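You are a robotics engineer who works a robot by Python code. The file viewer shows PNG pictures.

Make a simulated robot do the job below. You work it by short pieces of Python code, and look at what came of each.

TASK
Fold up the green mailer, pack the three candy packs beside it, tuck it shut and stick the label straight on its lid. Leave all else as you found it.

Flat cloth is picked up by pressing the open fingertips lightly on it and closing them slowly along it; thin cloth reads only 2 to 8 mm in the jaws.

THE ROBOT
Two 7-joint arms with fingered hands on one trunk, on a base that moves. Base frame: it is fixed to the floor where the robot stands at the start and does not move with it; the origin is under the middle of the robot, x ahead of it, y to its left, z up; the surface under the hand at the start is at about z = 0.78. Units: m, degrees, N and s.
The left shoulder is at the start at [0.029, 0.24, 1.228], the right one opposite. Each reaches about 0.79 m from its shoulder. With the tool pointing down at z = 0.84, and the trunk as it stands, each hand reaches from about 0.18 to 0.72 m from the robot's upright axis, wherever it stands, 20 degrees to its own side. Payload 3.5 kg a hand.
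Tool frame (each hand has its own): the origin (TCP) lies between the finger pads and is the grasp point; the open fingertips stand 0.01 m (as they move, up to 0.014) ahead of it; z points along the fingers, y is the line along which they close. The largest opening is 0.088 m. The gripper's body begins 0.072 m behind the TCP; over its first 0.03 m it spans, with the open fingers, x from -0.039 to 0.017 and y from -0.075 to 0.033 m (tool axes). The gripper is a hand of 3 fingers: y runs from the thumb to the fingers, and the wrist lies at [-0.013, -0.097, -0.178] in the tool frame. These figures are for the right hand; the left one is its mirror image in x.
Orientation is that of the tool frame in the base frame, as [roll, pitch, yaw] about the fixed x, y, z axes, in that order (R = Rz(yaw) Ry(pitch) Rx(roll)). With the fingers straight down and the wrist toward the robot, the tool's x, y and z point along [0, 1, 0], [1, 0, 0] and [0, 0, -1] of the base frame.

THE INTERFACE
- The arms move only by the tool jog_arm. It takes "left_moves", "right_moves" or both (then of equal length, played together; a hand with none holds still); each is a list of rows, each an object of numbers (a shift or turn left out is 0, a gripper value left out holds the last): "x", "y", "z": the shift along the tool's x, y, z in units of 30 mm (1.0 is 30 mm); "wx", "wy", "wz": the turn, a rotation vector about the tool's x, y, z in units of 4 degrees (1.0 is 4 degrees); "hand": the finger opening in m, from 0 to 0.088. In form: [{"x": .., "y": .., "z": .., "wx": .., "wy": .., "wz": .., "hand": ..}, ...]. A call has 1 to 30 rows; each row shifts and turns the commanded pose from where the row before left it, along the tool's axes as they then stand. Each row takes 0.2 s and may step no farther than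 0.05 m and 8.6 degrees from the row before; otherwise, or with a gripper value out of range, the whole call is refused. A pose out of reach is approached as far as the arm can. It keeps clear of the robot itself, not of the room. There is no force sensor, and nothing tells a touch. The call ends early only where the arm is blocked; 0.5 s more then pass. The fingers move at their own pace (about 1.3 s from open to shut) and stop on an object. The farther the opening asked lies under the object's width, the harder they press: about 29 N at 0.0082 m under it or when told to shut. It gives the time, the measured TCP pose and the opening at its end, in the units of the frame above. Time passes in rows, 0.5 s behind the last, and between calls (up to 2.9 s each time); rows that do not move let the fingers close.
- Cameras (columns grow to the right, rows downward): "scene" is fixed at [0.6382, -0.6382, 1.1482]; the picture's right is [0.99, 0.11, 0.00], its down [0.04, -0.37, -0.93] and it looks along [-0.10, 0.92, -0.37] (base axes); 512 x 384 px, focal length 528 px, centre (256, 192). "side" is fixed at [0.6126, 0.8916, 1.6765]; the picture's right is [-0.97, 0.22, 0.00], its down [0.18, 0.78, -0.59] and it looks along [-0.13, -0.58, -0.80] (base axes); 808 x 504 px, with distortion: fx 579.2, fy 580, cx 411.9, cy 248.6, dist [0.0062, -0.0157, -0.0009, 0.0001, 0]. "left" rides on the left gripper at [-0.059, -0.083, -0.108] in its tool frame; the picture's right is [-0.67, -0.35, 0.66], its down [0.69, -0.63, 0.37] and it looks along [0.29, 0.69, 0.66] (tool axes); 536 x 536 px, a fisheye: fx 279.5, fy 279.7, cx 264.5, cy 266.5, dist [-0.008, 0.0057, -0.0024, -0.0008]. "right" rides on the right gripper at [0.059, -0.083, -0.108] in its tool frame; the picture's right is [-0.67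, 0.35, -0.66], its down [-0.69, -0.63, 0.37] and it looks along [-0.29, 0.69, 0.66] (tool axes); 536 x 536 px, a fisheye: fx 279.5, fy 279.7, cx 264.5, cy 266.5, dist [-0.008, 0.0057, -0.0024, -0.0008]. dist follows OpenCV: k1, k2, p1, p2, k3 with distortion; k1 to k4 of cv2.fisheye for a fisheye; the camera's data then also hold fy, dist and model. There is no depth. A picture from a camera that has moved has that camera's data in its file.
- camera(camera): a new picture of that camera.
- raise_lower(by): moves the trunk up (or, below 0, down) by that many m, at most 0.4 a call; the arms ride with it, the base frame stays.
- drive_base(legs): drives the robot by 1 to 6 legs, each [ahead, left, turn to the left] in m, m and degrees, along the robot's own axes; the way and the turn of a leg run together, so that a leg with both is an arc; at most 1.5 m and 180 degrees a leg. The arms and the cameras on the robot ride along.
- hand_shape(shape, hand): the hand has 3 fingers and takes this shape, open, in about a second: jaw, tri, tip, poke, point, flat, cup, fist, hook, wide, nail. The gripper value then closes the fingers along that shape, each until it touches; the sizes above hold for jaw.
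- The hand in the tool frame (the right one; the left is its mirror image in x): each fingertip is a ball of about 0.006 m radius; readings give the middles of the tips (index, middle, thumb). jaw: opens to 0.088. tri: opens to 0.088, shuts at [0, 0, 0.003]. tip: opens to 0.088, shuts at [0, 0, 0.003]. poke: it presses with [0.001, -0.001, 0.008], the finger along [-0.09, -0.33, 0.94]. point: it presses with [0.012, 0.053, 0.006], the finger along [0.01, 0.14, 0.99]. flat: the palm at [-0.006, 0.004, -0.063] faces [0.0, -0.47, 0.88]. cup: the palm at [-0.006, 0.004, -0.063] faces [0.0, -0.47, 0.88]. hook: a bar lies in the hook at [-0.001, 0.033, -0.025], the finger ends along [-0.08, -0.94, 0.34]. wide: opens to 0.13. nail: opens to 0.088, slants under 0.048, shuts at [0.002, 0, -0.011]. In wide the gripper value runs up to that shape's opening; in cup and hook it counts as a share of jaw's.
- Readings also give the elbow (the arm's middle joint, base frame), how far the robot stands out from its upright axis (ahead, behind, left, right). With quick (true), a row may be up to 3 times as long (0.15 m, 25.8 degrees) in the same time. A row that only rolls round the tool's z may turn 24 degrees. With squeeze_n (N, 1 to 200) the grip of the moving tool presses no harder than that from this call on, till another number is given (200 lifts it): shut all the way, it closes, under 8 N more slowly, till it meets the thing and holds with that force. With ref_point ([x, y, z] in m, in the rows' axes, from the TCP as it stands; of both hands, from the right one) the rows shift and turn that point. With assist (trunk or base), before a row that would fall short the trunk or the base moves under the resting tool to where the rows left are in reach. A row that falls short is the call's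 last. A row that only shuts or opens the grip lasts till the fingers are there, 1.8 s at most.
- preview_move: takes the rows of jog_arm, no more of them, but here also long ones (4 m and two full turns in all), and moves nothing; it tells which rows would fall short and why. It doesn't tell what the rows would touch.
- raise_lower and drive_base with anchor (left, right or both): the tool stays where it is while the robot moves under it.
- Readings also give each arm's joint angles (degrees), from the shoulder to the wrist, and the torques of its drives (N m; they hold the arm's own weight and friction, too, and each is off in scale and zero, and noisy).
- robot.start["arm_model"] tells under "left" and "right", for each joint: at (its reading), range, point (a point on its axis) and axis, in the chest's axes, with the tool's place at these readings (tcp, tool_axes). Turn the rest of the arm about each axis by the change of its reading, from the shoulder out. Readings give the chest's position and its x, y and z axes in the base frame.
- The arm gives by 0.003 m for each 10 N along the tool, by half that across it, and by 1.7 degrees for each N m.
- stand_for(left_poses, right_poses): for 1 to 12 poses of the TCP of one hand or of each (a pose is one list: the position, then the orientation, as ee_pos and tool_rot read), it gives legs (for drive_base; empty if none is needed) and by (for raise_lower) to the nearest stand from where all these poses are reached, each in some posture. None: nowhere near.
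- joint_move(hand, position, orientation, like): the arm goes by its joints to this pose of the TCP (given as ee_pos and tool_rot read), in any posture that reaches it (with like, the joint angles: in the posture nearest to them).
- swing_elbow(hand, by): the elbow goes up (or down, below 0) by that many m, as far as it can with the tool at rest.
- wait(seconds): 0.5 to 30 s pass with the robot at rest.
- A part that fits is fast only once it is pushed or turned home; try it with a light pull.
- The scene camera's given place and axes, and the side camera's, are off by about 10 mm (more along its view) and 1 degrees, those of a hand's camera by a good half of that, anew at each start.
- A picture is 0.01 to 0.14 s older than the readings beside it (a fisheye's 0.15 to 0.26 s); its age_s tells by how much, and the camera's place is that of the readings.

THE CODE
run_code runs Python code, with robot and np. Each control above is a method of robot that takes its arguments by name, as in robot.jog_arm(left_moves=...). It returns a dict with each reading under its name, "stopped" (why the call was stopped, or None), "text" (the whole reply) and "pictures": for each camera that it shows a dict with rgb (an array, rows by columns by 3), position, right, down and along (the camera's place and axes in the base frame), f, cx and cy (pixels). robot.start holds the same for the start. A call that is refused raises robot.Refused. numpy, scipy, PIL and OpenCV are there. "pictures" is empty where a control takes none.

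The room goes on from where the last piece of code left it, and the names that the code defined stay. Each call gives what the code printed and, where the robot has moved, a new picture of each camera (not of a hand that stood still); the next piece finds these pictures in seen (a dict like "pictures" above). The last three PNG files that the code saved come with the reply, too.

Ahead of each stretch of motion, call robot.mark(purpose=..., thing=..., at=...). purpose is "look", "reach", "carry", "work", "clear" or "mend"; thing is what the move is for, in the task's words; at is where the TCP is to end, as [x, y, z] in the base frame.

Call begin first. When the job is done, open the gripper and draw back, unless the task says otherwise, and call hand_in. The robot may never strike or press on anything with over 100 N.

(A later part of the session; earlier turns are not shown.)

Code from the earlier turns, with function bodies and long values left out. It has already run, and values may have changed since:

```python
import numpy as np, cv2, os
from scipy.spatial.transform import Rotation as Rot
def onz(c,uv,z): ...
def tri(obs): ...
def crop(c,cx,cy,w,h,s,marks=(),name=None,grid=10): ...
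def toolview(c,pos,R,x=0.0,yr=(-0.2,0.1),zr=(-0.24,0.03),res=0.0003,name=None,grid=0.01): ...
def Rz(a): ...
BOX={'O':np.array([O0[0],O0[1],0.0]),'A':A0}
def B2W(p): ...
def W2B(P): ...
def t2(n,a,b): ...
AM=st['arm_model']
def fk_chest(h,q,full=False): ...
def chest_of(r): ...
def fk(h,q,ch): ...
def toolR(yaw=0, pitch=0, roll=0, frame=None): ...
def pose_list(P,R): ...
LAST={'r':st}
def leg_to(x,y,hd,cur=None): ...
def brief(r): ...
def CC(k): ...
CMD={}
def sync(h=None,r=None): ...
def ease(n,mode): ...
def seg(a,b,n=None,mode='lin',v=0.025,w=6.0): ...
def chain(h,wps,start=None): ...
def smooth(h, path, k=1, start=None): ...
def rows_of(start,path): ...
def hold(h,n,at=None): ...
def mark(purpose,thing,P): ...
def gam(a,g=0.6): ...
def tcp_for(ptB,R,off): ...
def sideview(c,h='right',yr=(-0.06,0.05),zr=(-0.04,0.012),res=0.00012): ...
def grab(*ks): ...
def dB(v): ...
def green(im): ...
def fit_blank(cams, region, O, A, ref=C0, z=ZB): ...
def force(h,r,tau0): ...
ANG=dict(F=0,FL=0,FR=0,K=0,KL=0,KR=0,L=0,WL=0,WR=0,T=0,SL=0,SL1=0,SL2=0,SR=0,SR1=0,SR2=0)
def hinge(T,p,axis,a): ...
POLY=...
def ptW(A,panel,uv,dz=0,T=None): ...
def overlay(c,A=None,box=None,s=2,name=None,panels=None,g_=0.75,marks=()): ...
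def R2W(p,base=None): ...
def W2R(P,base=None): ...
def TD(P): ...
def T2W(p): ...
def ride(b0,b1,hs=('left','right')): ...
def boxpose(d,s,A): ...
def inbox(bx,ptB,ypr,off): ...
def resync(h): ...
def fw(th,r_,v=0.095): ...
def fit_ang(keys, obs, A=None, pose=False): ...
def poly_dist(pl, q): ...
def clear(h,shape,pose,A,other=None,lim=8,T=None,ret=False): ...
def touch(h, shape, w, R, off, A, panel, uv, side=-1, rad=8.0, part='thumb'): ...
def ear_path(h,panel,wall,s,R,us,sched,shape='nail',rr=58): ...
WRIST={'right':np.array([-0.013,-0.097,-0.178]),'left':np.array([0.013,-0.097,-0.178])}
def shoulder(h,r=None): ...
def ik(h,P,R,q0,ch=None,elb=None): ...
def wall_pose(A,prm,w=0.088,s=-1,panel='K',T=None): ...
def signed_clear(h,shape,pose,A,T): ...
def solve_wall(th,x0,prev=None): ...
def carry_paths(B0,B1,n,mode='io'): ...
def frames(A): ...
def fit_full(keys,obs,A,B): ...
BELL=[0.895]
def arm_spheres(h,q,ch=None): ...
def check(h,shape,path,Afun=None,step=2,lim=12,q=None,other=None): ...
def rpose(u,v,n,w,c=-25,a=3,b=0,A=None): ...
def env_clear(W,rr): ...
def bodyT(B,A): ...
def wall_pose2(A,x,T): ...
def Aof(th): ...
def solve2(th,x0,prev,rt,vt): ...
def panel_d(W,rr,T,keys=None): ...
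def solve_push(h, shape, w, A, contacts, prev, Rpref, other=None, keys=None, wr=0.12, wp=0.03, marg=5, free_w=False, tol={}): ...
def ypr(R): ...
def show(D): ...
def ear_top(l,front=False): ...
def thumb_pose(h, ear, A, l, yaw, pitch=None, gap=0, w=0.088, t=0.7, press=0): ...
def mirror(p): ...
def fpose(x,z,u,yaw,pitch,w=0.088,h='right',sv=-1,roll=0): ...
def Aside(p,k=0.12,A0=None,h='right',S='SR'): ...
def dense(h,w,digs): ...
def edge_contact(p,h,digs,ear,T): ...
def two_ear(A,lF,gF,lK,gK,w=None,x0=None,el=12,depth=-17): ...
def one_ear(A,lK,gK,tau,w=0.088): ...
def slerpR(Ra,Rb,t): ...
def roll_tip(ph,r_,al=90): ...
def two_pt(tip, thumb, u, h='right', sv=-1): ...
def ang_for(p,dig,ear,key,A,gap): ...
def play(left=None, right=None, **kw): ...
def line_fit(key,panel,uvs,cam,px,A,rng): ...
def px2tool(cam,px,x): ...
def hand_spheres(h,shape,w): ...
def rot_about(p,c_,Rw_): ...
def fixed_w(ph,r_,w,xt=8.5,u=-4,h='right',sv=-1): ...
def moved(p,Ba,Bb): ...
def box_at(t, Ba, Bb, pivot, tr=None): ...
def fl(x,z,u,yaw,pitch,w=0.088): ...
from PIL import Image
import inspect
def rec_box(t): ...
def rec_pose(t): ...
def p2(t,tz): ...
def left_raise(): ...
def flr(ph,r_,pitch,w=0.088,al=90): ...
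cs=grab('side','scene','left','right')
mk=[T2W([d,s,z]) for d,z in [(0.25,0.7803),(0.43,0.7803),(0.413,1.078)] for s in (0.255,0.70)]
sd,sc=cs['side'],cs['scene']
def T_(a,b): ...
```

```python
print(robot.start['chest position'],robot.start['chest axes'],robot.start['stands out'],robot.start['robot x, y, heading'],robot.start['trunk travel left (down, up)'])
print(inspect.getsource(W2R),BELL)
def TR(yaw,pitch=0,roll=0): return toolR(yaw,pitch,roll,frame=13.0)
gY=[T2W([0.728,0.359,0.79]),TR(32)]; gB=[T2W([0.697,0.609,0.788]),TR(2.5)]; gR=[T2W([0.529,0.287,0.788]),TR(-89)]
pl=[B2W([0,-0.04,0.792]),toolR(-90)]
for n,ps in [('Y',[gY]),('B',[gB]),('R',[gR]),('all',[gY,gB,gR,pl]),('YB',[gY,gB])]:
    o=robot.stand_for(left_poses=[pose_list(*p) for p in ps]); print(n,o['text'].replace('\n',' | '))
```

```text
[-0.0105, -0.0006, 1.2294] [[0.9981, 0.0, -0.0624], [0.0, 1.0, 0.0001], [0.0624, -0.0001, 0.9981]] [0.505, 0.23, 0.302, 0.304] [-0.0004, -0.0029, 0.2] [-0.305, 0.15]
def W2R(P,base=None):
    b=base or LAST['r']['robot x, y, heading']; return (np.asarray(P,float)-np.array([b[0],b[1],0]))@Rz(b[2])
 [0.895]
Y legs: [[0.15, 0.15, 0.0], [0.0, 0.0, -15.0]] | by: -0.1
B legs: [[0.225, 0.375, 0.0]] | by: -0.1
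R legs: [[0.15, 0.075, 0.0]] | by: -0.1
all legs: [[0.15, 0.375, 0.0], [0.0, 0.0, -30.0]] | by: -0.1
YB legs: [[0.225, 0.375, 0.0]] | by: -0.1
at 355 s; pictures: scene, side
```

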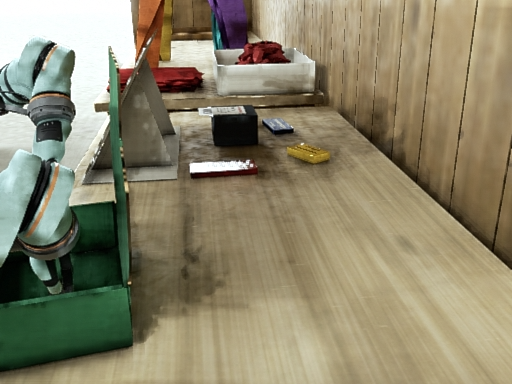

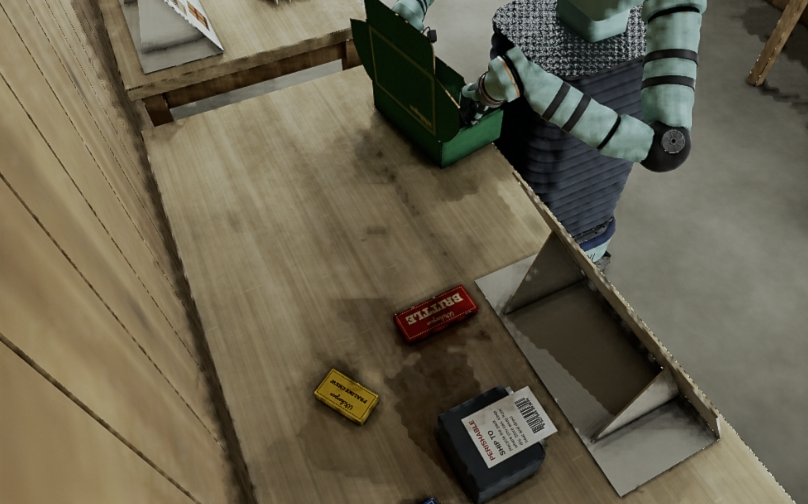

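```python
PLAN={'base':None,'dz':None}
def env_clear(W,rr):
    t=TD(W); out={}
    def boxd(lo,hi): 
        q=np.maximum(np.maximum(np.array(lo)-t,t-np.array(hi)),0); return (np.linalg.norm(q,axis=1)-rr)*1000
    out['tab']=boxd([0.212,-0.432,0.74],[0.9,0.86,0.7803]); out['wall']=(0.90-t[:,0]-rr)*1000
    out['next']=np.minimum(boxd([0.262,-1.3,0.785],[0.9,-0.54,0.819]),boxd([0.295,-1.3,0.0],[0.9,-0.566,0.79]))
    p=W2R(W,PLAN['base']); q=np.c_[np.maximum(np.abs(p[:,0]+0.005)-0.115,0),np.maximum(np.abs(p[:,1])-0.085,0)]
    top=BELL[0] if PLAN['dz'] is None else 0.965+PLAN['dz']
    dh=np.maximum(np.linalg.norm(q,axis=1)-0.07,0); out['body']=(np.hypot(dh,np.maximum(p[:,2]-top,0))-rr)*1000
    d2=poly_dist([(0.24,0.783),(0.25,0.783),(0.394,1.044),(0.386,1.047)],t[:,[0,2]]); ds=np.maximum(np.maximum(0.255-t[:,1],t[:,1]-0.678),0); sg=np.hypot(d2,ds)
    d2=poly_dist([(0.25,0.783),(0.423,0.783),(0.365,0.982)],t[:,[0,2]])
    for s_ in (0.34,0.592): sg=np.minimum(sg,np.hypot(d2,np.maximum(np.abs(t[:,1]-s_)-0.004,0)))
    out['sign']=np.minimum((sg-rr)*1000,boxd([0.243,0.255,0.77],[0.434,0.678,0.784]))
    out['disp']=np.minimum(boxd([0.52,0.473,0.77],[0.629,0.59,0.856]),boxd([0.513,0.485,0.835],[0.525,0.58,0.856]))
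    if not PLAN.get('nolabel'): out['label']=boxd([0.486,0.492,0.856],[0.601,0.57,0.8575])
    return out
def base_of(d,s,th): p=T2W([d,s,0]); return [p[0],p[1],13+th]
def chest_at(base,dz):
    tilt=max(0,3.58-55.7*dz); ah=-0.010-0.27*min(dz,0.065)
    Rb=Rz(base[2]); return np.array([base[0],base[1],1.2294+dz])+Rb@np.array([ah,0,0]),Rb@Rot.from_euler('y',tilt,degrees=True).as_matrix()
def extent(th): return 0.115*abs(np.cos(np.radians(th)))+0.085*abs(np.sin(np.radians(th)))+0.07
L1_,L2_=0.3025,0.287
def elbow_at(S,W,psi,sg=1):
    D=W-S; n=np.linalg.norm(D); a=(L1_**2-L2_**2+n*n)/(2*n); r_=np.sqrt(max(L1_**2-a*a,0)); e=D/n
    o=np.cross([0,0,1.],e)*sg; o/=np.linalg.norm(o); u=np.cross(e,o)*sg
    return S+a*e+r_*(np.cos(np.radians(psi))*o+np.sin(np.radians(psi))*u)
def psi_of(S,E,W,sg=1):
    e=(W-S)/np.linalg.norm(W-S); o=np.cross([0,0,1.],e)*sg; o/=np.linalg.norm(o); u=np.cross(e,o)*sg
    return np.degrees(np.arctan2((E-S)@u,(E-S)@o))
def box_clear(W,rr,A=None):
    T=frames(A or ANG); Bc=np.c_[W2B(W),np.ones(len(W))]; m=1e9
    for k in ['F','K','L','T','WL','WR','SL','SR','SL2','SR2']:
        qq=(Bc@np.linalg.inv(T[k]).T)[:,:3]*1000; m=min(m,(np.hypot(poly_dist(POLY[k],qq[:,:2]),qq[:,2])-rr*1000).min())
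    return m
def armclear(S,E,Wr):
    W=np.vstack([np.linspace(S,E,7)[2:],np.linspace(E,Wr,8)[1:]]); rr=np.r_[np.full(5,0.05),np.full(7,0.043)]
    e=env_clear(W,rr); return min(e['sign'].min(),e['disp'].min(),e['wall'].min(),e['tab'].min(),box_clear(W,rr))
keys={'Y':[T2W([0.728,0.359,0.79]),TR(32)],'B':[T2W([0.697,0.609,0.788]),TR(2.5)],'R+':[T2W([0.529,0.287,0.788]),TR(91)],'R-':[T2W([0.529,0.287,0.788]),TR(-89)],'P':[B2W([0,-0.045,0.792]),toolR(-90)]}
for th in (-70,-90):
  for s in (0.28,0.34,0.40):
    for dz in (0.0,0.05):
        b=base_of(0.212-extent(th)-0.035,s,th); ch=chest_at(b,dz); S=ch[0]+ch[1]@np.array([0.0388,0.2405,0.0011])
        line=f'th{th} s{s} dz{dz} S{np.round(TD(S),2)} '
        for k,(P,R) in keys.items():
            Wr=P+R@WRIST['left']; n=np.linalg.norm(Wr-S)
            line+=f'| {k} {n:.3f} '+('/'.join(f'{armclear(S,elbow_at(S,Wr,ps),Wr):.0f}' for ps in (-20,0,20,45)) if n<0.585 else '--')
        print(line)
```

```text
th-70 s0.28 dz0.0 S[0.22 0.34 1.23] | Y 0.490 -28/21/68/108| B 0.538 -32/-16/11/48| R+ 0.420 -29/28/75/85| R- 0.414 -42/-24/28/72| P 0.518 -12/-7/-0/10
th-70 s0.28 dz0.05 S[0.22 0.35 1.28] | Y 0.524 -6/41/87/126| B 0.562 -15/5/26/53| R+ 0.461 -15/45/70/82| R- 0.451 -43/-7/38/74| P 0.557 12/15/19/25
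th-70 s0.34 dz0.0 S[0.22 0.4  1.23] | Y 0.496 -16/29/73/109| B 0.509 -29/-18/17/61| R+ 0.444 -19/36/79/84| R- 0.411 -43/-6/49/84| P 0.570 15/17/23/30
th-70 s0.34 dz0.05 S[0.22 0.41 1.28] | Y 0.531 7/51/90/125| B 0.536 -23/1/31/68| R+ 0.485 2/53/72/78| R- 0.450 -34/12/55/85| P 0.607 --
th-70 s0.4 dz0.0 S[0.22 0.46 1.23] | Y 0.509 -7/36/73/106| B 0.486 -33/-16/27/70| R+ 0.475 -9/39/77/79| R- 0.417 -50/12/70/94| P 0.624 --
th-70 s0.4 dz0.05 S[0.22 0.47 1.28] | Y 0.544 21/58/89/119| B 0.516 -24/5/40/70| R+ 0.515 10/52/68/70| R- 0.457 -27/32/70/92| P 0.659 --
th-90 s0.28 dz0.0 S[0.26 0.25 1.23] | Y 0.462 -49/8/69/117| B 0.563 -33/-10/15/44| R+ 0.371 -44/23/74/91| R- 0.404 -31/-34/9/60| P 0.444 -40/-33/-33/-18
th-90 s0.28 dz0.05 S[0.26 0.26 1.28] | Y 0.492 -18/35/90/139| B 0.580 7/19/34/52| R+ 0.411 -26/42/76/92| R- 0.436 -31/-17/21/66| P 0.486 -23/-23/-22/-7
th-90 s0.34 dz0.0 S[0.26 0.31 1.23] | Y 0.458 -25/27/79/118| B 0.526 -35/-15/15/56| R+ 0.385 -22/42/88/95| R- 0.389 -43/-27/28/77| P 0.494 -28/-20/-19/-5
th-90 s0.34 dz0.05 S[0.26 0.32 1.28] | Y 0.489 -7/50/101/143| B 0.546 -20/5/31/65| R+ 0.426 2/65/87/94| R- 0.423 -43/-7/41/82| P 0.533 -8/-3/-4/8
th-90 s0.4 dz0.0 S[0.26 0.37 1.23] | Y 0.460 -14/39/84/118| B 0.493 -30/-18/19/69| R+ 0.408 1/50/91/96| R- 0.382 -43/-6/54/93| P 0.545 -9/-4/5/13
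th-90 s0.4 dz0.05 S[0.26 0.38 1.28] | Y 0.493 14/65/109/145| B 0.516 -25/1/35/70| R+ 0.449 22/75/89/93| R- 0.419 -36/17/64/97| P 0.583 25/26/28/31
at 355 s; pictures: none, as the robot has not moved
```

```python
obs=[(cs['side'],'B',(81,-125),(374,108)),(cs['side'],'B',(81,125),(441,169))]
overlay(cs['side'],ANG,box=(330,0,550,200),s=5,name='/tmp/o1.png',panels=['B','F','K','L','T','WL','WR','SL','SR'])
Bnow=dict(BOX); Bx=boxpose(0.37,-0.15,-2.0)
for ypr_ in [(45,12,-12),(40,18,-10),(60,10,-20),(30,20,-8)]:
    print(ypr_,clear('right','jaw',[B2W([0.068,0.05,0.815]),toolR(*ypr_),0.0],ANG,lim=40))
BOX.update(Bx)
keys={'Y':[T2W([0.728,0.359,0.791]),TR(32)],'B':[T2W([0.697,0.609,0.791]),TR(2.5)],'R-':[T2W([0.529,0.287,0.791]),TR(-89)],'Pr':[B2W([0.003,0.06,0.794]),toolR(-90)],'Pb':[B2W([0.005,-0.04,0.794]),toolR(0)]}
for th,s,dz in [(-90,0.32,0.03),(-90,0.35,0.03),(-80,0.32,0.03),(-80,0.30,0.0),(-90,0.35,0.0)]:
    b=base_of(0.212-extent(th)-0.035,s,th); ch=chest_at(b,dz); S=ch[0]+ch[1]@np.array([0.0388,0.2405,0.0011])
    print(f'th{th} s{s} dz{dz} S{np.round(TD(S),2)}')
    for k,(P,R) in keys.items():
        Wr=P+R@WRIST['left']; n=np.linalg.norm(Wr-S); line=f'   {k} {n:.3f} '
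        for ps in (20,45,70):
            E=elbow_at(S,Wr,ps); q=np.array([60,90,0,80,120,-100,0.])
            best=None
            for q0 in ([60,90,0,80,120,-100,0],[20,100,30,70,100,-110,60],[90,80,-40,70,160,-100,-40]):
                q,e1,e2=ik('left',P,R,q0,ch,elb=E); q,e1,e2=ik('left',P,R,q,ch,elb=E); er=e1+e2+np.linalg.norm(fk('left',q,ch)[2][3]-E)*100
                if best is None or er<best[0]-0.2: best=(er,q)
            line+=f' | {ps}: {armclear(S,E,Wr):.0f} {np.round(best[1]).astype(int).tolist()}'+('' if best[0]<1.5 else f' X{best[0]:.0f}')
        print(line)
BOX.update(Bnow)
```

```text
(45, 12, -12) B:thumb0=21 F:cam=22 K:middle1=-6 L:middle2=-7 KL:index2=38 WL:index2=33 SL1:index2=35 SL2:index2=34 table:thumb0=24
(40, 18, -10) B:thumb0=20 F:cam=12 K:middle1=-7 L:middle2=-5 WL:index2=37 SL1:index2=39 SL2:index1=38 table:thumb0=23
(60, 10, -20) B:thumb0=21 F:cam=17 K:middle1=-4 L:middle2=1 KL:index2=34 WL:index2=36 SL:index2=37 SL1:index2=31 SL2:index2=30 table:thumb0=24
(30, 20, -8) B:thumb0=20 F:cam=10 K:middle1=-7 L:middle2=-6 WL:index2=38 table:thumb0=23
th-90 s0.32 dz0.03 S[0.26 0.3  1.26]
   Y 0.476  | 20: 90 [-49, 54, 13, 82, 46, -68, 132] | 45: 134 [-50, 70, -7, 82, 51, -57, 147] | 70: 146 [-40, 85, -35, 82, 52, -44, 162]
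   B 0.547  | 20: 25 [-60, 27, 37, 57, 97, -19, -5] | 45: 59 [-64, 34, 23, 56, 117, -11, -16] X3 | 70: 73 [-64, 57, -23, 56, 86, 22, 43] X3
   R- 0.411  | 20: 31 [-61, 35, 19, 101, 107, -31, -58] | 45: 75 [-64, 46, 10, 101, 123, -18, -72] X4 | 70: 98 [-62, 74, -17, 101, 65, 23, -14]
   Pr 0.448  | 20: 35 [26, 70, -65, 94, 37, -24, 54] | 45: 36 [49, 72, -98, 94, 2, -19, 102] X2 | 70: 38 [73, 64, -135, 93, -31, -28, 158] X2
   Pb 0.535  | 20: 73 [58, 41, -90, 65, 72, -88, 156] | 45: 73 [71, 38, -115, 65, 84, -74, 159] X2 | 70: 73 [81, 30, -140, 64, 97, -58, 159] X2
th-90 s0.35 dz0.03 S[0.26 0.33 1.26]
   Y 0.475  | 20: 95 [-45, 57, 9, 82, 49, -71, 136] | 45: 136 [-45, 73, -11, 82, 54, -59, 149] | 70: 146 [-31, 88, -43, 83, 56, -46, 163]
   B 0.530  | 20: 26 [-62, 28, 34, 64, 76, -18, 19] | 45: 66 [-64, 32, 27, 64, 76, -13, 24] X4 | 70: 73 [-64, 62, -27, 64, 105, 25, 29] X4
   R- 0.405  | 20: 42 [-59, 40, 15, 103, 100, -27, -49] | 45: 83 [-62, 56, 3, 102, 132, -8, -77] X2 | 70: 101 [-56, 79, -21, 103, 77, 23, -22]
   Pr 0.468  | 20: 37 [32, 67, -69, 88, 44, -22, 48] | 45: 38 [51, 69, -98, 88, 11, -16, 93] X2 | 70: 38 [71, 62, -131, 87, -32, -22, 156] X3
   Pb 0.561  | 20: 73 [59, 36, -87, 53, 72, -85, 148] X2 | 45: 73 [69, 34, -111, 53, 86, -74, 150] X2 | 70: 73 [78, 27, -138, 52, 103, -59, 149] X2
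th-80 s0.32 dz0.03 S[0.24 0.34 1.26]
   Y 0.491  | 20: 89 [-32, 66, -3, 77, 51, -69, 133] | 45: 129 [-25, 80, -29, 77, 58, -57, 145] | 70: 146 [0, 90, -70, 79, 59, -44, 157]
   B 0.536  | 20: 25 [-55, 40, 28, 60, 79, -19, 19] | 45: 62 [-59, 52, 7, 60, 76, -4, 36] | 70: 73 [-58, 65, -18, 60, 100, 13, 28]
   R- 0.417  | 20: 42 [-51, 52, 9, 99, 106, -27, -51] | 45: 81 [-50, 75, -14, 99, 29, 9, 26] X2 | 70: 99 [-37, 88, -39, 100, 72, 24, -14]
   Pr 0.484  | 20: 38 [43, 61, -78, 83, 54, -20, 36] | 45: 38 [57, 61, -102, 83, 24, -12, 75] X3 | 70: 38 [71, 56, -126, 83, -31, -14, 146] X5
   Pb 0.572  | 20: 73 [61, 26, -87, 46, 69, -83, 141] X2 | 45: 73 [70, 25, -110, 46, 83, -73, 144] X3 | 70: 73 [78, 19, -136, 46, 102, -60, 143] X3
th-80 s0.3 dz0.0 S[0.25 0.31 1.23]
   Y 0.471  | 20: 73 [-41, 65, 8, 83, 53, -70, 130] | 45: 116 [-39, 81, -13, 83, 57, -57, 143] | 70: 133 [-18, 95, -52, 84, 58, -43, 156]
   B 0.534  | 20: 14 [-58, 39, 33, 62, 90, -22, 8] | 45: 52 [-63, 49, 15, 61, 114, -8, -3] | 70: 73 [-63, 65, -13, 61, 80, 13, 47]
   R- 0.399  | 20: 27 [-57, 48, 17, 104, 109, -32, -53] | 45: 73 [-61, 65, 5, 104, 143, -13, -85] X2 | 70: 95 [-57, 88, -18, 104, 63, 24, -7]
   Pr 0.445  | 20: 37 [42, 69, -75, 95, 49, -25, 44] | 45: 38 [63, 69, -105, 95, 15, -16, 87] X2 | 70: 38 [83, 59, -138, 95, -33, -22, 155] X3
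   Pb 0.532  | 20: 73 [67, 37, -93, 67, 74, -90, 153] X2 | 45: 73 [79, 33, -117, 67, 86, -75, 156] X2 | 70: 73 [89, 25, -141, 66, 98, -59, 156] X2
th-90 s0.35 dz0.0 S[0.26 0.32 1.23]
   Y 0.457  | 20: 80 [-50, 57, 16, 88, 52, -74, 135] | 45: 118 [-53, 74, -1, 87, 56, -60, 148] | 70: 136 [-44, 91, -29, 88, 57, -46, 163]
   B 0.518  | 20: 16 [-64, 26, 39, 69, 77, -23, 20] | 45: 60 [-64, 26, 39, 69, 77, -23, 19] X7 | 70: 73 [-64, 71, -39, 69, 106, 34, 35] X8
   R- 0.385  | 20: 33 [-62, 39, 20, 108, 101, -30, -46] | 45: 80 [-64, 44, 17, 108, 104, -23, -49] X8 | 70: 101 [-64, 84, -17, 108, 79, 29, -23] X3
   Pr 0.444  | 20: 35 [33, 73, -66, 95, 46, -26, 50] | 45: 37 [56, 74, -100, 95, 14, -18, 92] X2 | 70: 38 [80, 66, -136, 95, -28, -23, 155] X3
   Pb 0.538  | 20: 73 [63, 42, -88, 64, 76, -90, 153] | 45: 73 [76, 40, -114, 64, 88, -76, 156] X2 | 70: 73 [86, 32, -138, 64, 100, -61, 154] X2
at 355 s; pictures: o1.png
```

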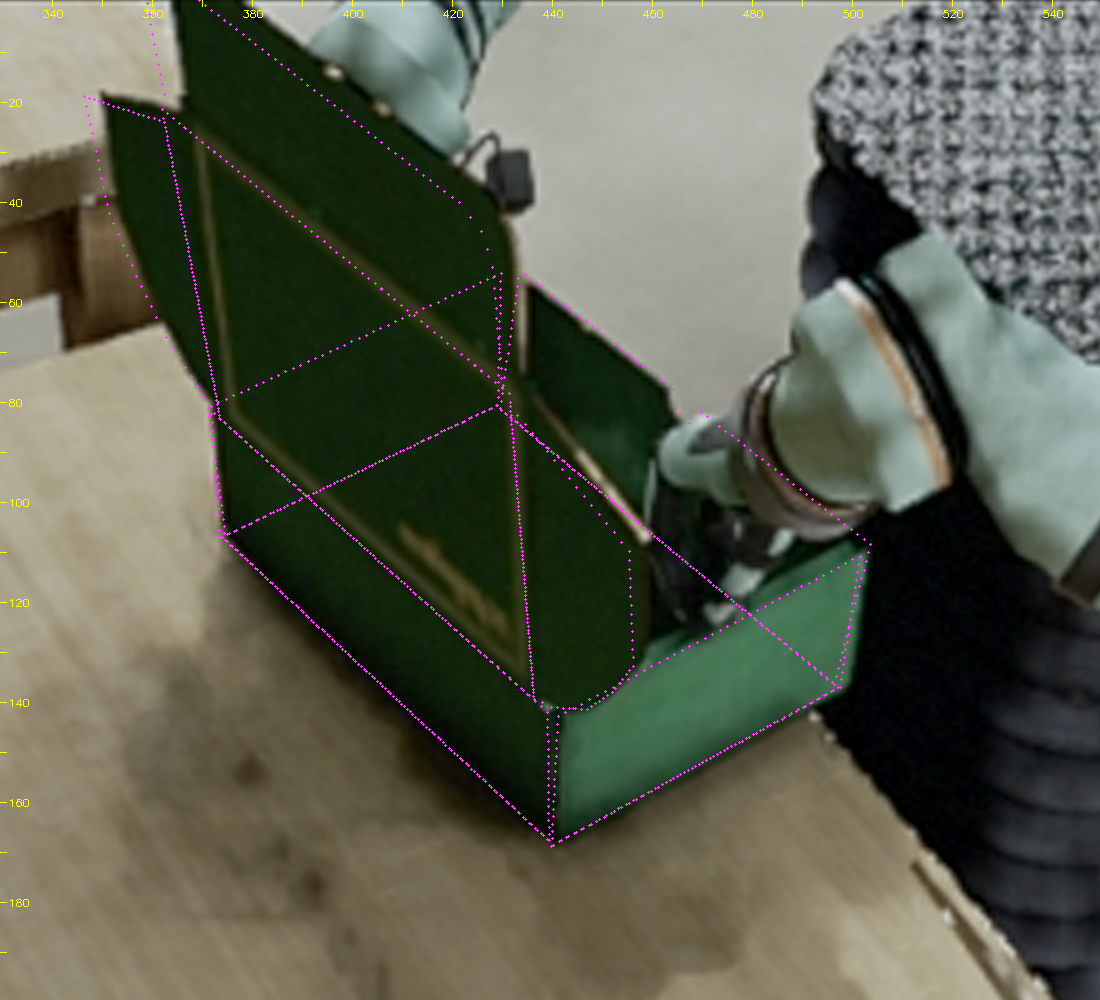

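```python
RG={h:np.array(AM[h]['range'],float) for h in ('left','right')}
def ikstep(h,P,R,q,ch,psi=None,it=12):
    q=np.array(q,float); sg=1 if h=='left' else -1
    for k in range(it):
        p,Rt,pts,axs=fk(h,q,ch); e=np.r_[P-p,Rot.from_matrix(R@Rt.T).as_rotvec()*0.25]
        J=np.vstack([np.cross(axs,p-pts).T,axs.T*0.25])
        if psi is not None:
            ps=psi_of(pts[1],pts[3],pts[5],sg); g=[]
            for j in range(4):
                q2=q.copy(); q2[j]+=0.5; _,_,p2,_=fk(h,q2,ch); g.append((psi_of(p2[1],p2[3],p2[5],sg)-ps)/0.5)
            J=np.vstack([J,np.r_[g,0,0,0]*0.1]); e=np.r_[e,np.radians((psi-ps+180)%360-180)*0.1]
        if np.linalg.norm(e)<2e-4: break
        fr=np.ones(7)
        for rep in range(2):
            Jf=J*fr; dq=np.degrees(Jf.T@np.linalg.solve(Jf@Jf.T+1e-5*np.eye(len(e)),e))
            bad=((q+dq<RG[h][:,0]+3)&(dq<0))|((q+dq>RG[h][:,1]-3)&(dq>0))
            if not bad.any(): break
            fr[bad]=0
        q=np.clip(q+dq*min(1,15/max(np.abs(dq).max(),1e-9)),RG[h][:,0]+3,RG[h][:,1]-3)
    return q,np.linalg.norm(e[:6])*1000
def simq(h,path,q,ch,verbose=0,A=None,shape='jaw'):
    out=[]; sg=1 if h=='left' else -1
    for i,p in enumerate(path):
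        q0=q; q,e=ikstep(h,p[0],p[1],q,ch); _,_,pts,_=fk(h,q,ch)
        Wa,ra=arm_spheres(h,q,ch); ea=env_clear(Wa,ra); n,Cn,rr=hand_spheres(h,shape,p[2]); W=p[0]+Cn@p[1].T; eh=env_clear(W,rr)
        o=dict(q=q,e=e,psi=psi_of(pts[1],pts[3],pts[5],sg),asign=ea['sign'].min(),abox=box_clear(Wa,ra,A),hsign=eh['sign'].min(),hdisp=min(eh['disp'].min(),eh['label'].min() if 'label' in eh else 999),hbox=box_clear(W,rr,A),dq=np.abs(q-q0).max(),lim=np.minimum(q-RG[h][:,0],RG[h][:,1]-q).min(),hbody=eh['body'].min(),elb=pts[3],htab=eh['tab'].min())
        out.append(o)
        if verbose and (i%verbose==0 or i==len(path)-1): print(i,np.round(TD(p[0]),3),np.round(q).astype(int).tolist(),' '.join(f'{k}={o[k]:.0f}' for k in ('e','psi','asign','abox','hsign','hdisp','hbox','htab','dq')))
    return out
def summ(o): return ' '.join(f'{k}={f([x[k] for x in o]):.0f}' for k,f in (('e',max),('asign',min),('abox',min),('hsign',min),('hdisp',min),('hbox',min),('dq',max),('lim',min)))+f" psi[{min(x['psi'] for x in o):.0f},{max(x['psi'] for x in o):.0f}] |q6|>={min(abs(x['q'][5]) for x in o):.0f}"
def spline(start,wps,v=0.04,wd=7.5,acc=2):
    # flowing path through the waypoints (P,R,w), easing at both ends
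    from scipy.interpolate import PchipInterpolator as PI_
    from scipy.spatial.transform import Slerp
    pts=[start]+[list(w) for w in wps]
    for i in range(1,len(pts)):
        if pts[i][2] is None: pts[i][2]=pts[i-1][2]
    L=[0]
    for a,b in zip(pts[:-1],pts[1:]): L.append(L[-1]+max(np.linalg.norm(b[0]-a[0])/v,np.degrees(Rot.from_matrix(a[1].T@b[1]).magnitude())/wd,0.3))
    L=np.array(L); fP=PI_(L,np.array([p[0] for p in pts])); sl=Slerp(L,Rot.from_matrix([p[1] for p in pts]))
    n=int(np.ceil(L[-1]+acc*0.7)); sp=np.minimum(1,np.minimum((np.arange(n)+0.9)/(acc+0.4),(n-np.arange(n)-0.1)/(acc+0.4))); ts=np.cumsum(sp)/sp.sum()*L[-1]; ts[-1]=L[-1]
    return [[fP(t),sl(t).as_matrix(),float(np.interp(t,L,[p[2] for p in pts]))] for t in ts]
def TP(d,s,z,yaw,w=None,pitch=0,roll=0): return [T2W([d,s,z]),TR(yaw,pitch,roll),w]
def BP(u,v,z,yaw,w=None,pitch=0,roll=0): return [B2W([u,v,z]),toolR(yaw,pitch,roll),w]
def seqs():
    S={}
    T0=TP(0.50,0.12,1.13,-80,0.088)
    S['toR']=spline(T0,[TP(0.53,0.22,0.98,-87),TP(0.529,0.287,0.86,-89),TP(0.529,0.287,0.791,-89)])
    S['Rbox']=spline(S['toR'][-1][:2]+[0.057],[TP(0.529,0.28,0.86,-89),TP(0.48,0.14,0.93,-94),BP(-0.005,0.0,0.93,-90),BP(0,-0.06,0.87,-90),BP(0,-0.06,0.794,-90)])
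    S['toB']=spline(S['Rbox'][-1],[BP(0,-0.055,0.87,-90),BP(-0.005,0.02,0.93,-85),TP(0.50,0.14,0.97,-70),TP(0.63,0.38,0.97,-30),TP(0.695,0.58,0.92,0),TP(0.697,0.609,0.87,2.5),TP(0.697,0.609,0.791,2.5)])
    S['Bbox']=spline(S['toB'][-1],[TP(0.697,0.609,0.87,2.5),TP(0.695,0.57,0.92,-2),TP(0.63,0.38,0.95,-32),TP(0.49,0.14,0.94,-80),BP(-0.005,0.03,0.92,-90),BP(0,0.007,0.87,-90),BP(0,0.007,0.794,-90)])
    S['toY']=spline(S['Bbox'][-1],[BP(0,0.007,0.87,-90),BP(-0.005,0.05,0.93,-82),TP(0.50,0.14,0.96,-55),TP(0.68,0.31,0.92,18),TP(0.728,0.359,0.86,32),TP(0.728,0.359,0.792,32)])
    S['Ybox']=spline(S['toY'][-1],[TP(0.728,0.359,0.86,32),TP(0.68,0.31,0.92,15),TP(0.49,0.14,0.94,-65),BP(-0.005,0.08,0.92,-90),BP(0,0.07,0.87,-90),BP(0,0.07,0.794,-90)])
    return T0,S
BOX.update(Bx); T0,S=seqs(); print({k:len(v) for k,v in S.items()})
import time; t0=time.time()
for th,s,dz in [(-75,0.30,0.04),(-65,0.27,0.04),(-80,0.33,0.05)]:
  for ps in (15,35):
    b=base_of(0.212-extent(th)-0.035,s,th); ch=chest_at(b,dz); PLAN.update(base=b,dz=dz)
    q,e=ikstep('left',T0[0],T0[1],[0,80,-20,110,90,-70,0],ch,psi=ps,it=60); print('==',th,s,dz,ps,np.round(q),round(e,1))
    for k,p in S.items():
        o=simq('left',p,q,ch); q=o[-1]['q']; print('  ',k,summ(o),np.round(q).astype(int).tolist())
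PLAN.update(base=None,dz=None); BOX.update(Bnow); print(time.time()-t0)
```

```text
{'toR': 12, 'Rbox': 20, 'toB': 29, 'Bbox': 28, 'toY': 26, 'Ybox': 26}
== -75 0.3 0.04 15 [-12. 106.   7. 119. 103. -63.  46.] 87.0
   toR e=90 asign=-42 abox=242 hsign=52 hdisp=94 hbox=136 dq=39 lim=14 psi[-36,15] |q6|>=65 [-32, 20, 37, 96, 91, -75, -45]
   Rbox e=0 asign=-48 abox=41 hsign=18 hdisp=102 hbox=10 dq=12 lim=22 psi[-63,-32] |q6|>=53 [38, 16, -11, 45, 57, -53, -20]
   toB e=0 asign=-50 abox=43 hsign=35 hdisp=26 hbox=10 dq=13 lim=14 psi[-63,-36] |q6|>=48 [-30, 27, 70, 55, 62, -48, -5]
   Bbox e=0 asign=-50 abox=41 hsign=15 hdisp=30 hbox=35 dq=10 lim=17 psi[-65,-38] |q6|>=51 [23, 18, -6, 67, 56, -63, -15]
   toY e=0 asign=-50 abox=43 hsign=55 hdisp=115 hbox=39 dq=12 lim=11 psi[-65,-53] |q6|>=67 [-10, 28, 46, 73, 17, -79, 87]
   Ybox e=0 asign=-50 abox=41 hsign=32 hdisp=122 hbox=6 dq=11 lim=14 psi[-61,-47] |q6|>=67 [12, 22, -5, 80, 60, -67, -13]
== -75 0.3 0.04 35 [ 49. 135. -69. 133. 110. -27.  18.] 0.0
   toR e=42 asign=102 abox=320 hsign=52 hdisp=94 hbox=136 dq=89 lim=3 psi[36,104] |q6|>=4 [45, 85, -141, 96, 81, 55, -21]
   Rbox e=0 asign=82 abox=41 hsign=18 hdisp=102 hbox=10 dq=32 lim=3 psi[42,101] |q6|>=1 [68, 32, -116, 45, 158, -10, -45]
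   toB e=25 asign=70 abox=43 hsign=35 hdisp=26 hbox=10 dq=109 lim=3 psi[45,124] |q6|>=2 [-13, 79, -104, 55, 110, 40, 52]
   Bbox e=241 asign=74 abox=139 hsign=15 hdisp=30 hbox=35 dq=65 lim=3 psi[55,123] |q6|>=0 [-62, 144, 23, 117, 157, 16, -52]
   toY e=228 asign=72 abox=149 hsign=55 hdisp=115 hbox=39 dq=32 lim=3 psi[55,111] |q6|>=8 [-60, 112, -26, 92, 161, 10, 37]
   Ybox e=208 asign=59 abox=147 hsign=32 hdisp=122 hbox=6 dq=11 lim=3 psi[58,102] |q6|>=4 [-62, 144, 19, 115, 135, 10, -29]
== -65 0.27 0.04 15 [-47.  98.  46. 122. 106. -56.  28.] 4.4
   toR e=0 asign=-4 abox=320 hsign=52 hdisp=94 hbox=136 dq=9 lim=16 psi[1,10] |q6|>=42 [-32, 53, 4, 90, 106, -43, -51]
   Rbox e=0 asign=9 abox=41 hsign=18 hdisp=102 hbox=10 dq=14 lim=25 psi[-41,8] |q6|>=40 [49, 15, -38, 33, 77, -44, -26]
   toB e=0 asign=1 abox=43 hsign=35 hdisp=26 hbox=10 dq=14 lim=4 psi[-39,14] |q6|>=28 [-34, 49, 27, 47, 84, -28, 3]
   Bbox e=0 asign=-11 abox=41 hsign=15 hdisp=30 hbox=35 dq=12 lim=4 psi[-33,11] |q6|>=28 [36, 29, -41, 60, 72, -47, -11]
   toY e=0 asign=-11 abox=43 hsign=55 hdisp=115 hbox=39 dq=14 lim=17 psi[-32,3] |q6|>=49 [-7, 57, -4, 64, 42, -71, 113]
   Ybox e=0 asign=-6 abox=41 hsign=32 hdisp=122 hbox=6 dq=12 lim=19 psi[-21,9] |q6|>=43 [30, 41, -47, 75, 73, -43, -5]
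== -65 0.27 0.04 35 [ 29. 126. -44. 127. 117. -29.  12.] 0.1
   toR e=39 asign=93 abox=318 hsign=52 hdisp=94 hbox=136 dq=99 lim=9 psi[36,78] |q6|>=2 [33, 89, -111, 92, 65, 33, -5]
   Rbox e=0 asign=82 abox=41 hsign=18 hdisp=102 hbox=10 dq=16 lim=26 psi[-7,77] |q6|>=0 [56, 21, -70, 33, 104, -32, -26]
   toB e=81 asign=49 abox=43 hsign=35 hdisp=26 hbox=10 dq=122 lim=4 psi[-3,90] |q6|>=3 [-36, 66, -13, 47, -45, 8, 154]
   Bbox e=268 asign=66 abox=176 hsign=15 hdisp=30 hbox=35 dq=134 lim=3 psi[48,106] |q6|>=0 [-63, 144, 31, 113, 151, 0, -43]
   toY e=255 asign=72 abox=172 hsign=55 hdisp=115 hbox=39 dq=17 lim=3 psi[50,104] |q6|>=0 [-61, 144, -27, 102, 161, 8, 53]
   Ybox e=231 asign=61 abox=183 hsign=32 hdisp=122 hbox=6 dq=13 lim=3 psi[53,104] |q6|>=6 [-63, 144, 25, 118, 144, 10, -44]
== -80 0.33 0.05 15 [-12. 109.   3. 121.  96. -61.  55.] 93.5
   toR e=380 asign=218 abox=240 hsign=52 hdisp=94 hbox=136 dq=5 lim=11 psi[21,21] |q6|>=61 [-12, 109, 3, 133, 105, -61, 45]
   Rbox e=368 asign=41 abox=41 hsign=18 hdisp=102 hbox=10 dq=41 lim=12 psi[-41,21] |q6|>=41 [42, 23, -30, 35, 72, -41, -20]
   toB e=0 asign=-13 abox=43 hsign=35 hdisp=26 hbox=10 dq=14 lim=4 psi[-39,4] |q6|>=33 [-44, 28, 50, 59, 68, -33, 9]
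   Bbox e=0 asign=-21 abox=41 hsign=15 hdisp=30 hbox=35 dq=10 lim=6 psi[-46,-10] |q6|>=36 [25, 28, -20, 62, 62, -51, -9]
   toY e=0 asign=-30 abox=43 hsign=55 hdisp=115 hbox=39 dq=13 lim=12 psi[-45,-26] |q6|>=54 [-20, 36, 31, 73, 28, -80, 105]
   Ybox e=0 asign=-29 abox=41 hsign=32 hdisp=122 hbox=6 dq=11 lim=15 psi[-36,-19] |q6|>=49 [15, 38, -24, 76, 64, -49, -3]
== -80 0.33 0.05 35 [ 51. 135. -74. 134. 100. -27.  28.] 0.1
   toR e=46 asign=103 abox=320 hsign=52 hdisp=94 hbox=136 dq=81 lim=3 psi[37,109] |q6|>=2 [42, 83, -141, 96, 86, 59, -24]
   Rbox e=0 asign=82 abox=41 hsign=18 hdisp=102 hbox=10 dq=23 lim=3 psi[39,106] |q6|>=0 [62, 31, -111, 36, 158, -15, -44]
   toB e=21 asign=75 abox=43 hsign=35 hdisp=26 hbox=10 dq=94 lim=3 psi[43,124] |q6|>=4 [-20, 78, -97, 59, 115, 41, 45]
   Bbox e=2 asign=75 abox=41 hsign=15 hdisp=30 hbox=35 dq=77 lim=3 psi[45,124] |q6|>=2 [65, 45, -117, 62, 153, 2, -47]
   toY e=339 asign=58 abox=43 hsign=55 hdisp=115 hbox=39 dq=57 lim=3 psi[38,112] |q6|>=0 [39, 76, -144, 60, 159, 0, 67]
   Ybox e=139 asign=59 abox=41 hsign=32 hdisp=122 hbox=6 dq=27 lim=3 psi[47,109] |q6|>=2 [63, 54, -118, 77, 147, 10, -50]
16.906798362731934
at 355 s; pictures: none, as the robot has not moved
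```

```python
BOX.update(Bx)
keys={'R-':TP(0.529,0.287,0.791,-89),'Y':TP(0.728,0.359,0.792,32),'B':TP(0.697,0.609,0.791,2.5),'Pr':BP(0,-0.06,0.794,-90)}
def scan(k,ch,pss=(-20,-10,0,10,20,30,40)):
    P,R,_=keys[k]; S_=ch[0]+ch[1]@np.array([0.0388,0.2405,0.0011]); n=np.linalg.norm(P+R@WRIST['left']-S_)
    if n>0.58: return f'{k} {n:.3f} far'
    q={'R-':[-30,40,10,95,100,-55,-50],'Y':[-10,45,15,70,30,-75,100],'B':[-35,35,45,55,70,-40,0],'Pr':[40,20,-30,45,65,-48,-20]}[k]; s=f'{k} {n:.3f}:'
    for ps in pss:
        q,e=ikstep('left',P,R,q,ch,psi=ps,it=30); Wa,ra=arm_spheres('left',q,ch); c_=env_clear(Wa,ra)['sign'].min()
        s+=f' {ps}:({c_:.0f} q1={q[0]:.0f} q2={q[1]:.0f} q6={q[5]:.0f})'+('X' if e>2 else '')
    return s
for th,s,dz in [(-70,0.28,0.04),(-70,0.28,0.07),(-80,0.31,0.05),(-70,0.5,0.08),(-70,0.62,0.05),(-60,0.6,0.0)]:
    b=base_of(0.212-extent(th)-0.035,s,th); ch=chest_at(b,dz); PLAN.update(base=b,dz=dz); print('==',th,s,dz,np.round(TD(ch[0]+ch[1]@np.array([0.0388,0.2405,0.0011])),2))
    for k in keys: 
        if s>0.45 and k in('Pr',): continue
        print('  ',scan(k,ch,(-20,0,10,20,30)))
PLAN.update(base=None,dz=None); BOX.update(Bnow)
```

```text
== -70 0.28 0.04 [0.22 0.35 1.27]
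   R- 0.441: -20:(-43 q1=-34 q2=34 q6=-62) 0:(-6 q1=-38 q2=48 q6=-44) 10:(18 q1=-39 q2=55 q6=-35) 20:(39 q1=-40 q2=62 q6=-27) 30:(56 q1=-38 q2=69 q6=-19)
   Y 0.516: -20:(-10 q1=-15 q2=48 q6=-76) 0:(38 q1=-16 q2=59 q6=-71) 10:(62 q1=-15 q2=64 q6=-67) 20:(84 q1=-13 q2=70 q6=-64) 30:(102 q1=-9 q2=74 q6=-60)
   B 0.556: -20:(-18 q1=-35 q2=38 q6=-37) 0:(2 q1=-40 q2=45 q6=-27) 10:(14 q1=-42 q2=48 q6=-22) 20:(26 q1=-44 q2=52 q6=-17) 30:(38 q1=-45 q2=56 q6=-12)
   Pr 0.577: -20:(70 q1=48 q2=26 q6=-37) 0:(89 q1=54 q2=29 q6=-28) 10:(101 q1=58 q2=30 q6=-24) 20:(113 q1=61 q2=30 q6=-19) 30:(125 q1=65 q2=29 q6=-16)
== -70 0.28 0.07 [0.22 0.35 1.3 ]
   R- 0.464: -20:(-37 q1=-32 q2=34 q6=-58) 0:(4 q1=-35 q2=47 q6=-41) 10:(26 q1=-35 q2=54 q6=-33) 20:(42 q1=-34 q2=60 q6=-26) 30:(58 q1=-32 q2=67 q6=-19)
   Y 0.536: -20:(9 q1=-11 q2=47 q6=-69) 0:(50 q1=-11 q2=57 q6=-65) 10:(71 q1=-10 q2=61 q6=-62) 20:(91 q1=-7 q2=66 q6=-59) 30:(108 q1=-3 q2=70 q6=-56)
   B 0.571: -20:(2 q1=-31 q2=40 q6=-31) 0:(16 q1=-35 q2=46 q6=-23) 10:(25 q1=-36 q2=49 q6=-19) 20:(34 q1=-37 q2=52 q6=-15) 30:(43 q1=-37 q2=55 q6=-12)
   Pr 0.599 far
== -80 0.31 0.05 [0.24 0.34 1.28]
   R- 0.433: -20:(-43 q1=-41 q2=24 q6=-60) 0:(0 q1=-47 q2=38 q6=-42) 10:(25 q1=-49 q2=45 q6=-33) 20:(46 q1=-50 q2=52 q6=-25) 30:(63 q1=-50 q2=59 q6=-17)
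   Y 0.503: -20:(-3 q1=-26 q2=42 q6=-76) 0:(49 q1=-29 q2=53 q6=-72) 10:(75 q1=-30 q2=58 q6=-69) 20:(97 q1=-29 q2=64 q6=-65) 30:(116 q1=-28 q2=70 q6=-61)
   B 0.550: -20:(-15 q1=-42 q2=28 q6=-36) 0:(7 q1=-48 q2=34 q6=-26) 10:(19 q1=-51 q2=37 q6=-20) 20:(33 q1=-53 q2=41 q6=-15) 30:(46 q1=-54 q2=45 q6=-10)
   Pr 0.569: -20:(68 q1=41 q2=32 q6=-36) 0:(93 q1=48 q2=36 q6=-26) 10:(106 q1=52 q2=38 q6=-21) 20:(120 q1=56 q2=38 q6=-16) 30:(133 q1=60 q2=37 q6=-12)
== -70 0.5 0.08 [0.22 0.57 1.31]
   R- 0.506: -20:(11 q1=1 q2=46 q6=-40) 0:(56 q1=6 q2=56 q6=-26) 10:(70 q1=11 q2=61 q6=-19) 20:(80 q1=17 q2=64 q6=-12) 30:(86 q1=24 q2=67 q6=-5)
   Y 0.598 far
   B 0.514: -20:(5 q1=-24 q2=40 q6=-45) 0:(38 q1=-27 q2=50 q6=-41) 10:(54 q1=-27 q2=56 q6=-38) 20:(70 q1=-26 q2=61 q6=-36) 30:(85 q1=-24 q2=66 q6=-34)
== -70 0.62 0.05 [0.22 0.69 1.28]
   R- 0.540: -20:(17 q1=23 q2=45 q6=-40) 0:(58 q1=30 q2=53 q6=-28) 10:(69 q1=35 q2=55 q6=-22) 20:(75 q1=41 q2=57 q6=-15) 30:(79 q1=47 q2=58 q6=-10)
   Y 0.639 far
   B 0.496: -20:(59 q1=-14 q2=46 q6=-62) 0:(83 q1=-14 q2=58 q6=-57) 10:(94 q1=-12 q2=64 q6=-55) 20:(102 q1=-9 q2=70 q6=-52) 30:(110 q1=-3 q2=75 q6=-49)
== -60 0.6 0.0 [0.2  0.7  1.23]
   R- 0.530: -20:(-8 q1=34 q2=46 q6=-47) 0:(31 q1=43 q2=53 q6=-34) 10:(50 q1=48 q2=56 q6=-27) 20:(68 q1=55 q2=57 q6=-20) 30:(76 q1=62 q2=57 q6=-14)
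   Y 0.634 far
   B 0.484: -20:(65 q1=-4 q2=53 q6=-69) 0:(82 q1=-2 q2=65 q6=-63) 10:(90 q1=1 q2=71 q6=-59) 20:(97 q1=7 q2=77 q6=-55) 30:(104 q1=16 q2=81 q6=-50)
at 355 s; pictures: none, as the robot has not moved
```

```python
def ride(p,cha,chb):
    M=chb[1]@cha[1].T; return [chb[0]+M@(p[0]-cha[0]),M@p[1],p[2]]
def swing(h,p,q,ch,by):
    z0=fk(h,q,ch)[2][3][2]; sg=1 if h=='left' else -1; pts=fk(h,q,ch)[2]; ps=psi_of(pts[1],pts[3],pts[5],sg)
    for k in range(80):
        if (fk(h,q,ch)[2][3][2]-z0)*np.sign(by)>=abs(by): break
        ps+=np.sign(by); q,e=ikstep(h,p[0],p[1],q,ch,psi=ps)
    return q
r=LAST['r']; ch0=chest_of(r); b0=r['robot x, y, heading']
Bx=boxpose(0.37,-0.145,-2.0)
DZ=0.06; TH=-78
bB=base_of(0.212-extent(TH)-0.035,0.60,TH); bF=base_of(0.212-extent(TH)-0.035,0.29,TH)
chB=chest_at(bB,DZ); chF=chest_at(bF,DZ); chH=chest_at(b0,DZ)
outL=spline(CMD['left'],[BP(-0.004,0.125,0.89,-90),TP(0.27,0.06,0.95,-50),TP(0.255,0.13,0.985,-10)])
o=simq('left',outL,r['left_joint angles'],ch0,verbose=3); q=o[-1]['q']
pH=[outL[-1][0]+[0,0,0.13],outL[-1][1],0.088]; q,e=ikstep('left',pH[0],pH[1],q,chH)
pB=ride(pH,chH,chB); print('at back stand',np.round(TD(pB[0]),3),'elbow',np.round(TD(fk('left',q,chB)[2][3]),3))
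BOX.update(Bx); PLAN.update(base=bB,dz=DZ)
toB=spline(pB,[TP(0.50,0.47,1.11,-45),TP(0.66,0.58,1.02,-5),TP(0.697,0.609,0.89,2.5),TP(0.697,0.609,0.791,2.5)])
o=simq('left',toB,q,chB,verbose=2); q=o[-1]['q']
upB=spline(toB[-1][:2]+[0.055],[TP(0.697,0.609,0.87,2.5),TP(0.68,0.57,0.96,-12),TP(0.62,0.50,1.02,-45)])
o=simq('left',upB,q,chB,verbose=2); q=o[-1]['q']
for s_ in (0.5,0.4,0.29):
    bb=base_of(0.212-extent(TH)-0.035,s_,TH); cc=chest_at(bb,DZ); pp_=ride(upB[-1],chB,cc); print(s_,summ(simq('left',[pp_],q,cc)))
PLAN.update(base=bF)
Bb=spline(pp_,[TP(0.49,0.13,0.95,-85),BP(-0.005,0.02,0.925,-90),BP(0,-0.06,0.87,-90),BP(0,-0.06,0.794,-90)])
o=simq('left',Bb,q,chF,verbose=2); qP=o[-1]['q']
```

```text
0 [ 0.267 -0.04   0.875] [29, 50, -27, 124, 101, -89, 0] e=0 psi=-32 asign=153 abox=76 hsign=180 hdisp=480 hbox=10 htab=85 dq=2
3 [0.269 0.013 0.932] [25, 62, -15, 132, 103, -86, 16] e=0 psi=-25 asign=172 abox=146 hsign=174 hdisp=476 hbox=62 htab=142 dq=6
6 [0.268 0.081 0.961] [11, 73, 1, 136, 99, -81, 31] e=0 psi=-17 asign=186 abox=207 hsign=158 hdisp=456 hbox=65 htab=171 dq=7
9 [0.26  0.12  0.981] [0, 79, 14, 140, 93, -83, 55] e=0 psi=-12 asign=215 abox=244 hsign=140 hdisp=436 hbox=100 htab=192 dq=9
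11 [0.255 0.13  0.985] [-34, 102, 36, 141, 82, -59, 68] e=0 psi=14 asign=227 abox=251 hsign=131 hdisp=429 hbox=112 htab=195 dq=12
at back stand [0.386 0.318 1.115] elbow [0.511 0.648 1.415]
0 [0.391 0.329 1.115] [-35, 112, 25, 136, 77, -49, 72] e=0 psi=24 asign=203 abox=493 hsign=60 hdisp=291 hbox=317 htab=326 dq=6
2 [0.422 0.379 1.114] [-63, 99, 53, 139, 77, -62, 78] e=7 psi=15 asign=204 abox=525 hsign=63 hdisp=269 hbox=354 htab=325 dq=30
4 [0.463 0.43  1.112] [-63, 86, 54, 139, 81, -71, 80] e=19 psi=8 asign=210 abox=550 hsign=73 hdisp=253 hbox=398 htab=323 dq=7
6 [0.509 0.478 1.109] [-63, 74, 55, 139, 81, -81, 85] e=16 psi=2 asign=212 abox=580 hsign=94 hdisp=244 hbox=450 htab=320 dq=6
8 [0.572 0.525 1.087] [-63, 64, 52, 136, 74, -84, 89] e=0 psi=-2 asign=196 abox=599 hsign=134 hdisp=221 hbox=508 htab=298 dq=5
10 [0.636 0.564 1.046] [-59, 62, 45, 124, 67, -82, 93] e=0 psi=-1 asign=180 abox=599 hsign=162 hdisp=181 hbox=528 htab=257 dq=6
12 [0.673 0.59  0.994] [-54, 60, 36, 114, 59, -80, 97] e=0 psi=-1 asign=158 abox=593 hsign=177 hdisp=131 hbox=527 htab=205 dq=5
14 [0.695 0.608 0.915] [-45, 56, 25, 101, 48, -71, 96] e=0 psi=-2 asign=123 abox=587 hsign=164 hdisp=56 hbox=530 htab=126 dq=7
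16 [0.697 0.609 0.837] [-36, 51, 15, 89, 36, -62, 95] e=0 psi=-4 asign=86 abox=578 hsign=162 hdisp=18 hbox=528 htab=48 dq=6
18 [0.697 0.609 0.791] [-30, 47, 10, 79, 30, -55, 93] e=0 psi=-6 asign=67 abox=577 hsign=173 hdisp=18 hbox=528 htab=2 dq=3
0 [0.697 0.609 0.806] [-32, 48, 12, 82, 32, -58, 94] e=0 psi=-5 asign=74 abox=577 hsign=168 hdisp=30 hbox=528 htab=17 dq=3
2 [0.697 0.609 0.873] [-40, 53, 19, 95, 41, -66, 96] e=0 psi=-3 asign=102 abox=582 hsign=160 hdisp=35 hbox=529 htab=84 dq=6
4 [0.685 0.579 0.947] [-49, 61, 27, 106, 52, -67, 90] e=0 psi=2 asign=141 abox=582 hsign=167 hdisp=85 hbox=518 htab=158 dq=5
6 [0.666 0.548 0.988] [-55, 66, 33, 112, 58, -62, 79] e=0 psi=5 asign=165 abox=581 hsign=155 hdisp=124 hbox=515 htab=199 dq=6
8 [0.639 0.518 1.015] [-59, 69, 37, 116, 64, -57, 67] e=0 psi=7 asign=181 abox=578 hsign=140 hdisp=149 hbox=505 htab=226 dq=6
10 [0.62 0.5  1.02] [-60, 71, 37, 118, 67, -53, 59] e=0 psi=8 asign=182 abox=571 hsign=128 hdisp=154 hbox=480 htab=231 dq=2
0.5 e=0 asign=182 abox=479 hsign=128 hdisp=163 hbox=385 dq=0 lim=6 psi[8,8] |q6|>=53
0.4 e=0 asign=182 abox=390 hsign=128 hdisp=214 hbox=294 dq=0 lim=6 psi[8,8] |q6|>=53
0.29 e=0 asign=182 abox=299 hsign=135 hdisp=299 hbox=201 dq=0 lim=6 psi[8,8] |q6|>=53
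0 [0.61  0.189 1.014] [-60, 70, 36, 119, 66, -52, 57] e=0 psi=8 asign=174 abox=296 hsign=124 hdisp=295 hbox=192 htab=225 dq=2
2 [0.563 0.179 0.986] [-58, 69, 29, 122, 62, -44, 47] e=0 psi=10 asign=136 abox=277 hsign=74 hdisp=287 hbox=148 htab=197 dq=5
4 [0.516 0.153 0.961] [-53, 73, 19, 124, 59, -38, 38] e=0 psi=13 asign=102 abox=248 hsign=38 hdisp=299 hbox=105 htab=172 dq=6
6 [0.479 0.116 0.947] [-41, 78, 6, 123, 60, -36, 33] e=0 psi=13 asign=86 abox=211 hsign=38 hdisp=322 hbox=68 htab=158 dq=7
8 [0.441 0.055 0.941] [-18, 76, -11, 122, 60, -45, 36] e=0 psi=3 asign=88 abox=163 hsign=89 hdisp=374 hbox=53 htab=152 dq=12
10 [ 0.405 -0.023  0.936] [4, 67, -24, 115, 64, -55, 34] e=0 psi=-9 asign=89 abox=121 hsign=154 hdisp=440 hbox=71 htab=147 dq=10
12 [ 0.377 -0.101  0.929] [21, 56, -33, 102, 68, -59, 26] e=0 psi=-19 asign=79 abox=72 hsign=226 hdisp=509 hbox=60 htab=140 dq=7
14 [ 0.36  -0.176  0.903] [32, 44, -37, 81, 69, -57, 16] e=0 psi=-25 asign=62 abox=55 hsign=297 hdisp=569 hbox=52 htab=114 dq=12
16 [ 0.354 -0.203  0.843] [35, 35, -40, 63, 68, -48, 4] e=0 psi=-29 asign=59 abox=47 hsign=322 hdisp=576 hbox=13 htab=54 dq=7
18 [ 0.354 -0.203  0.794] [36, 29, -40, 49, 71, -39, -9] e=0 psi=-30 asign=62 abox=41 hsign=323 hdisp=565 hbox=10 htab=5 dq=5
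at 355 s; pictures: none, as the robot has not moved
```

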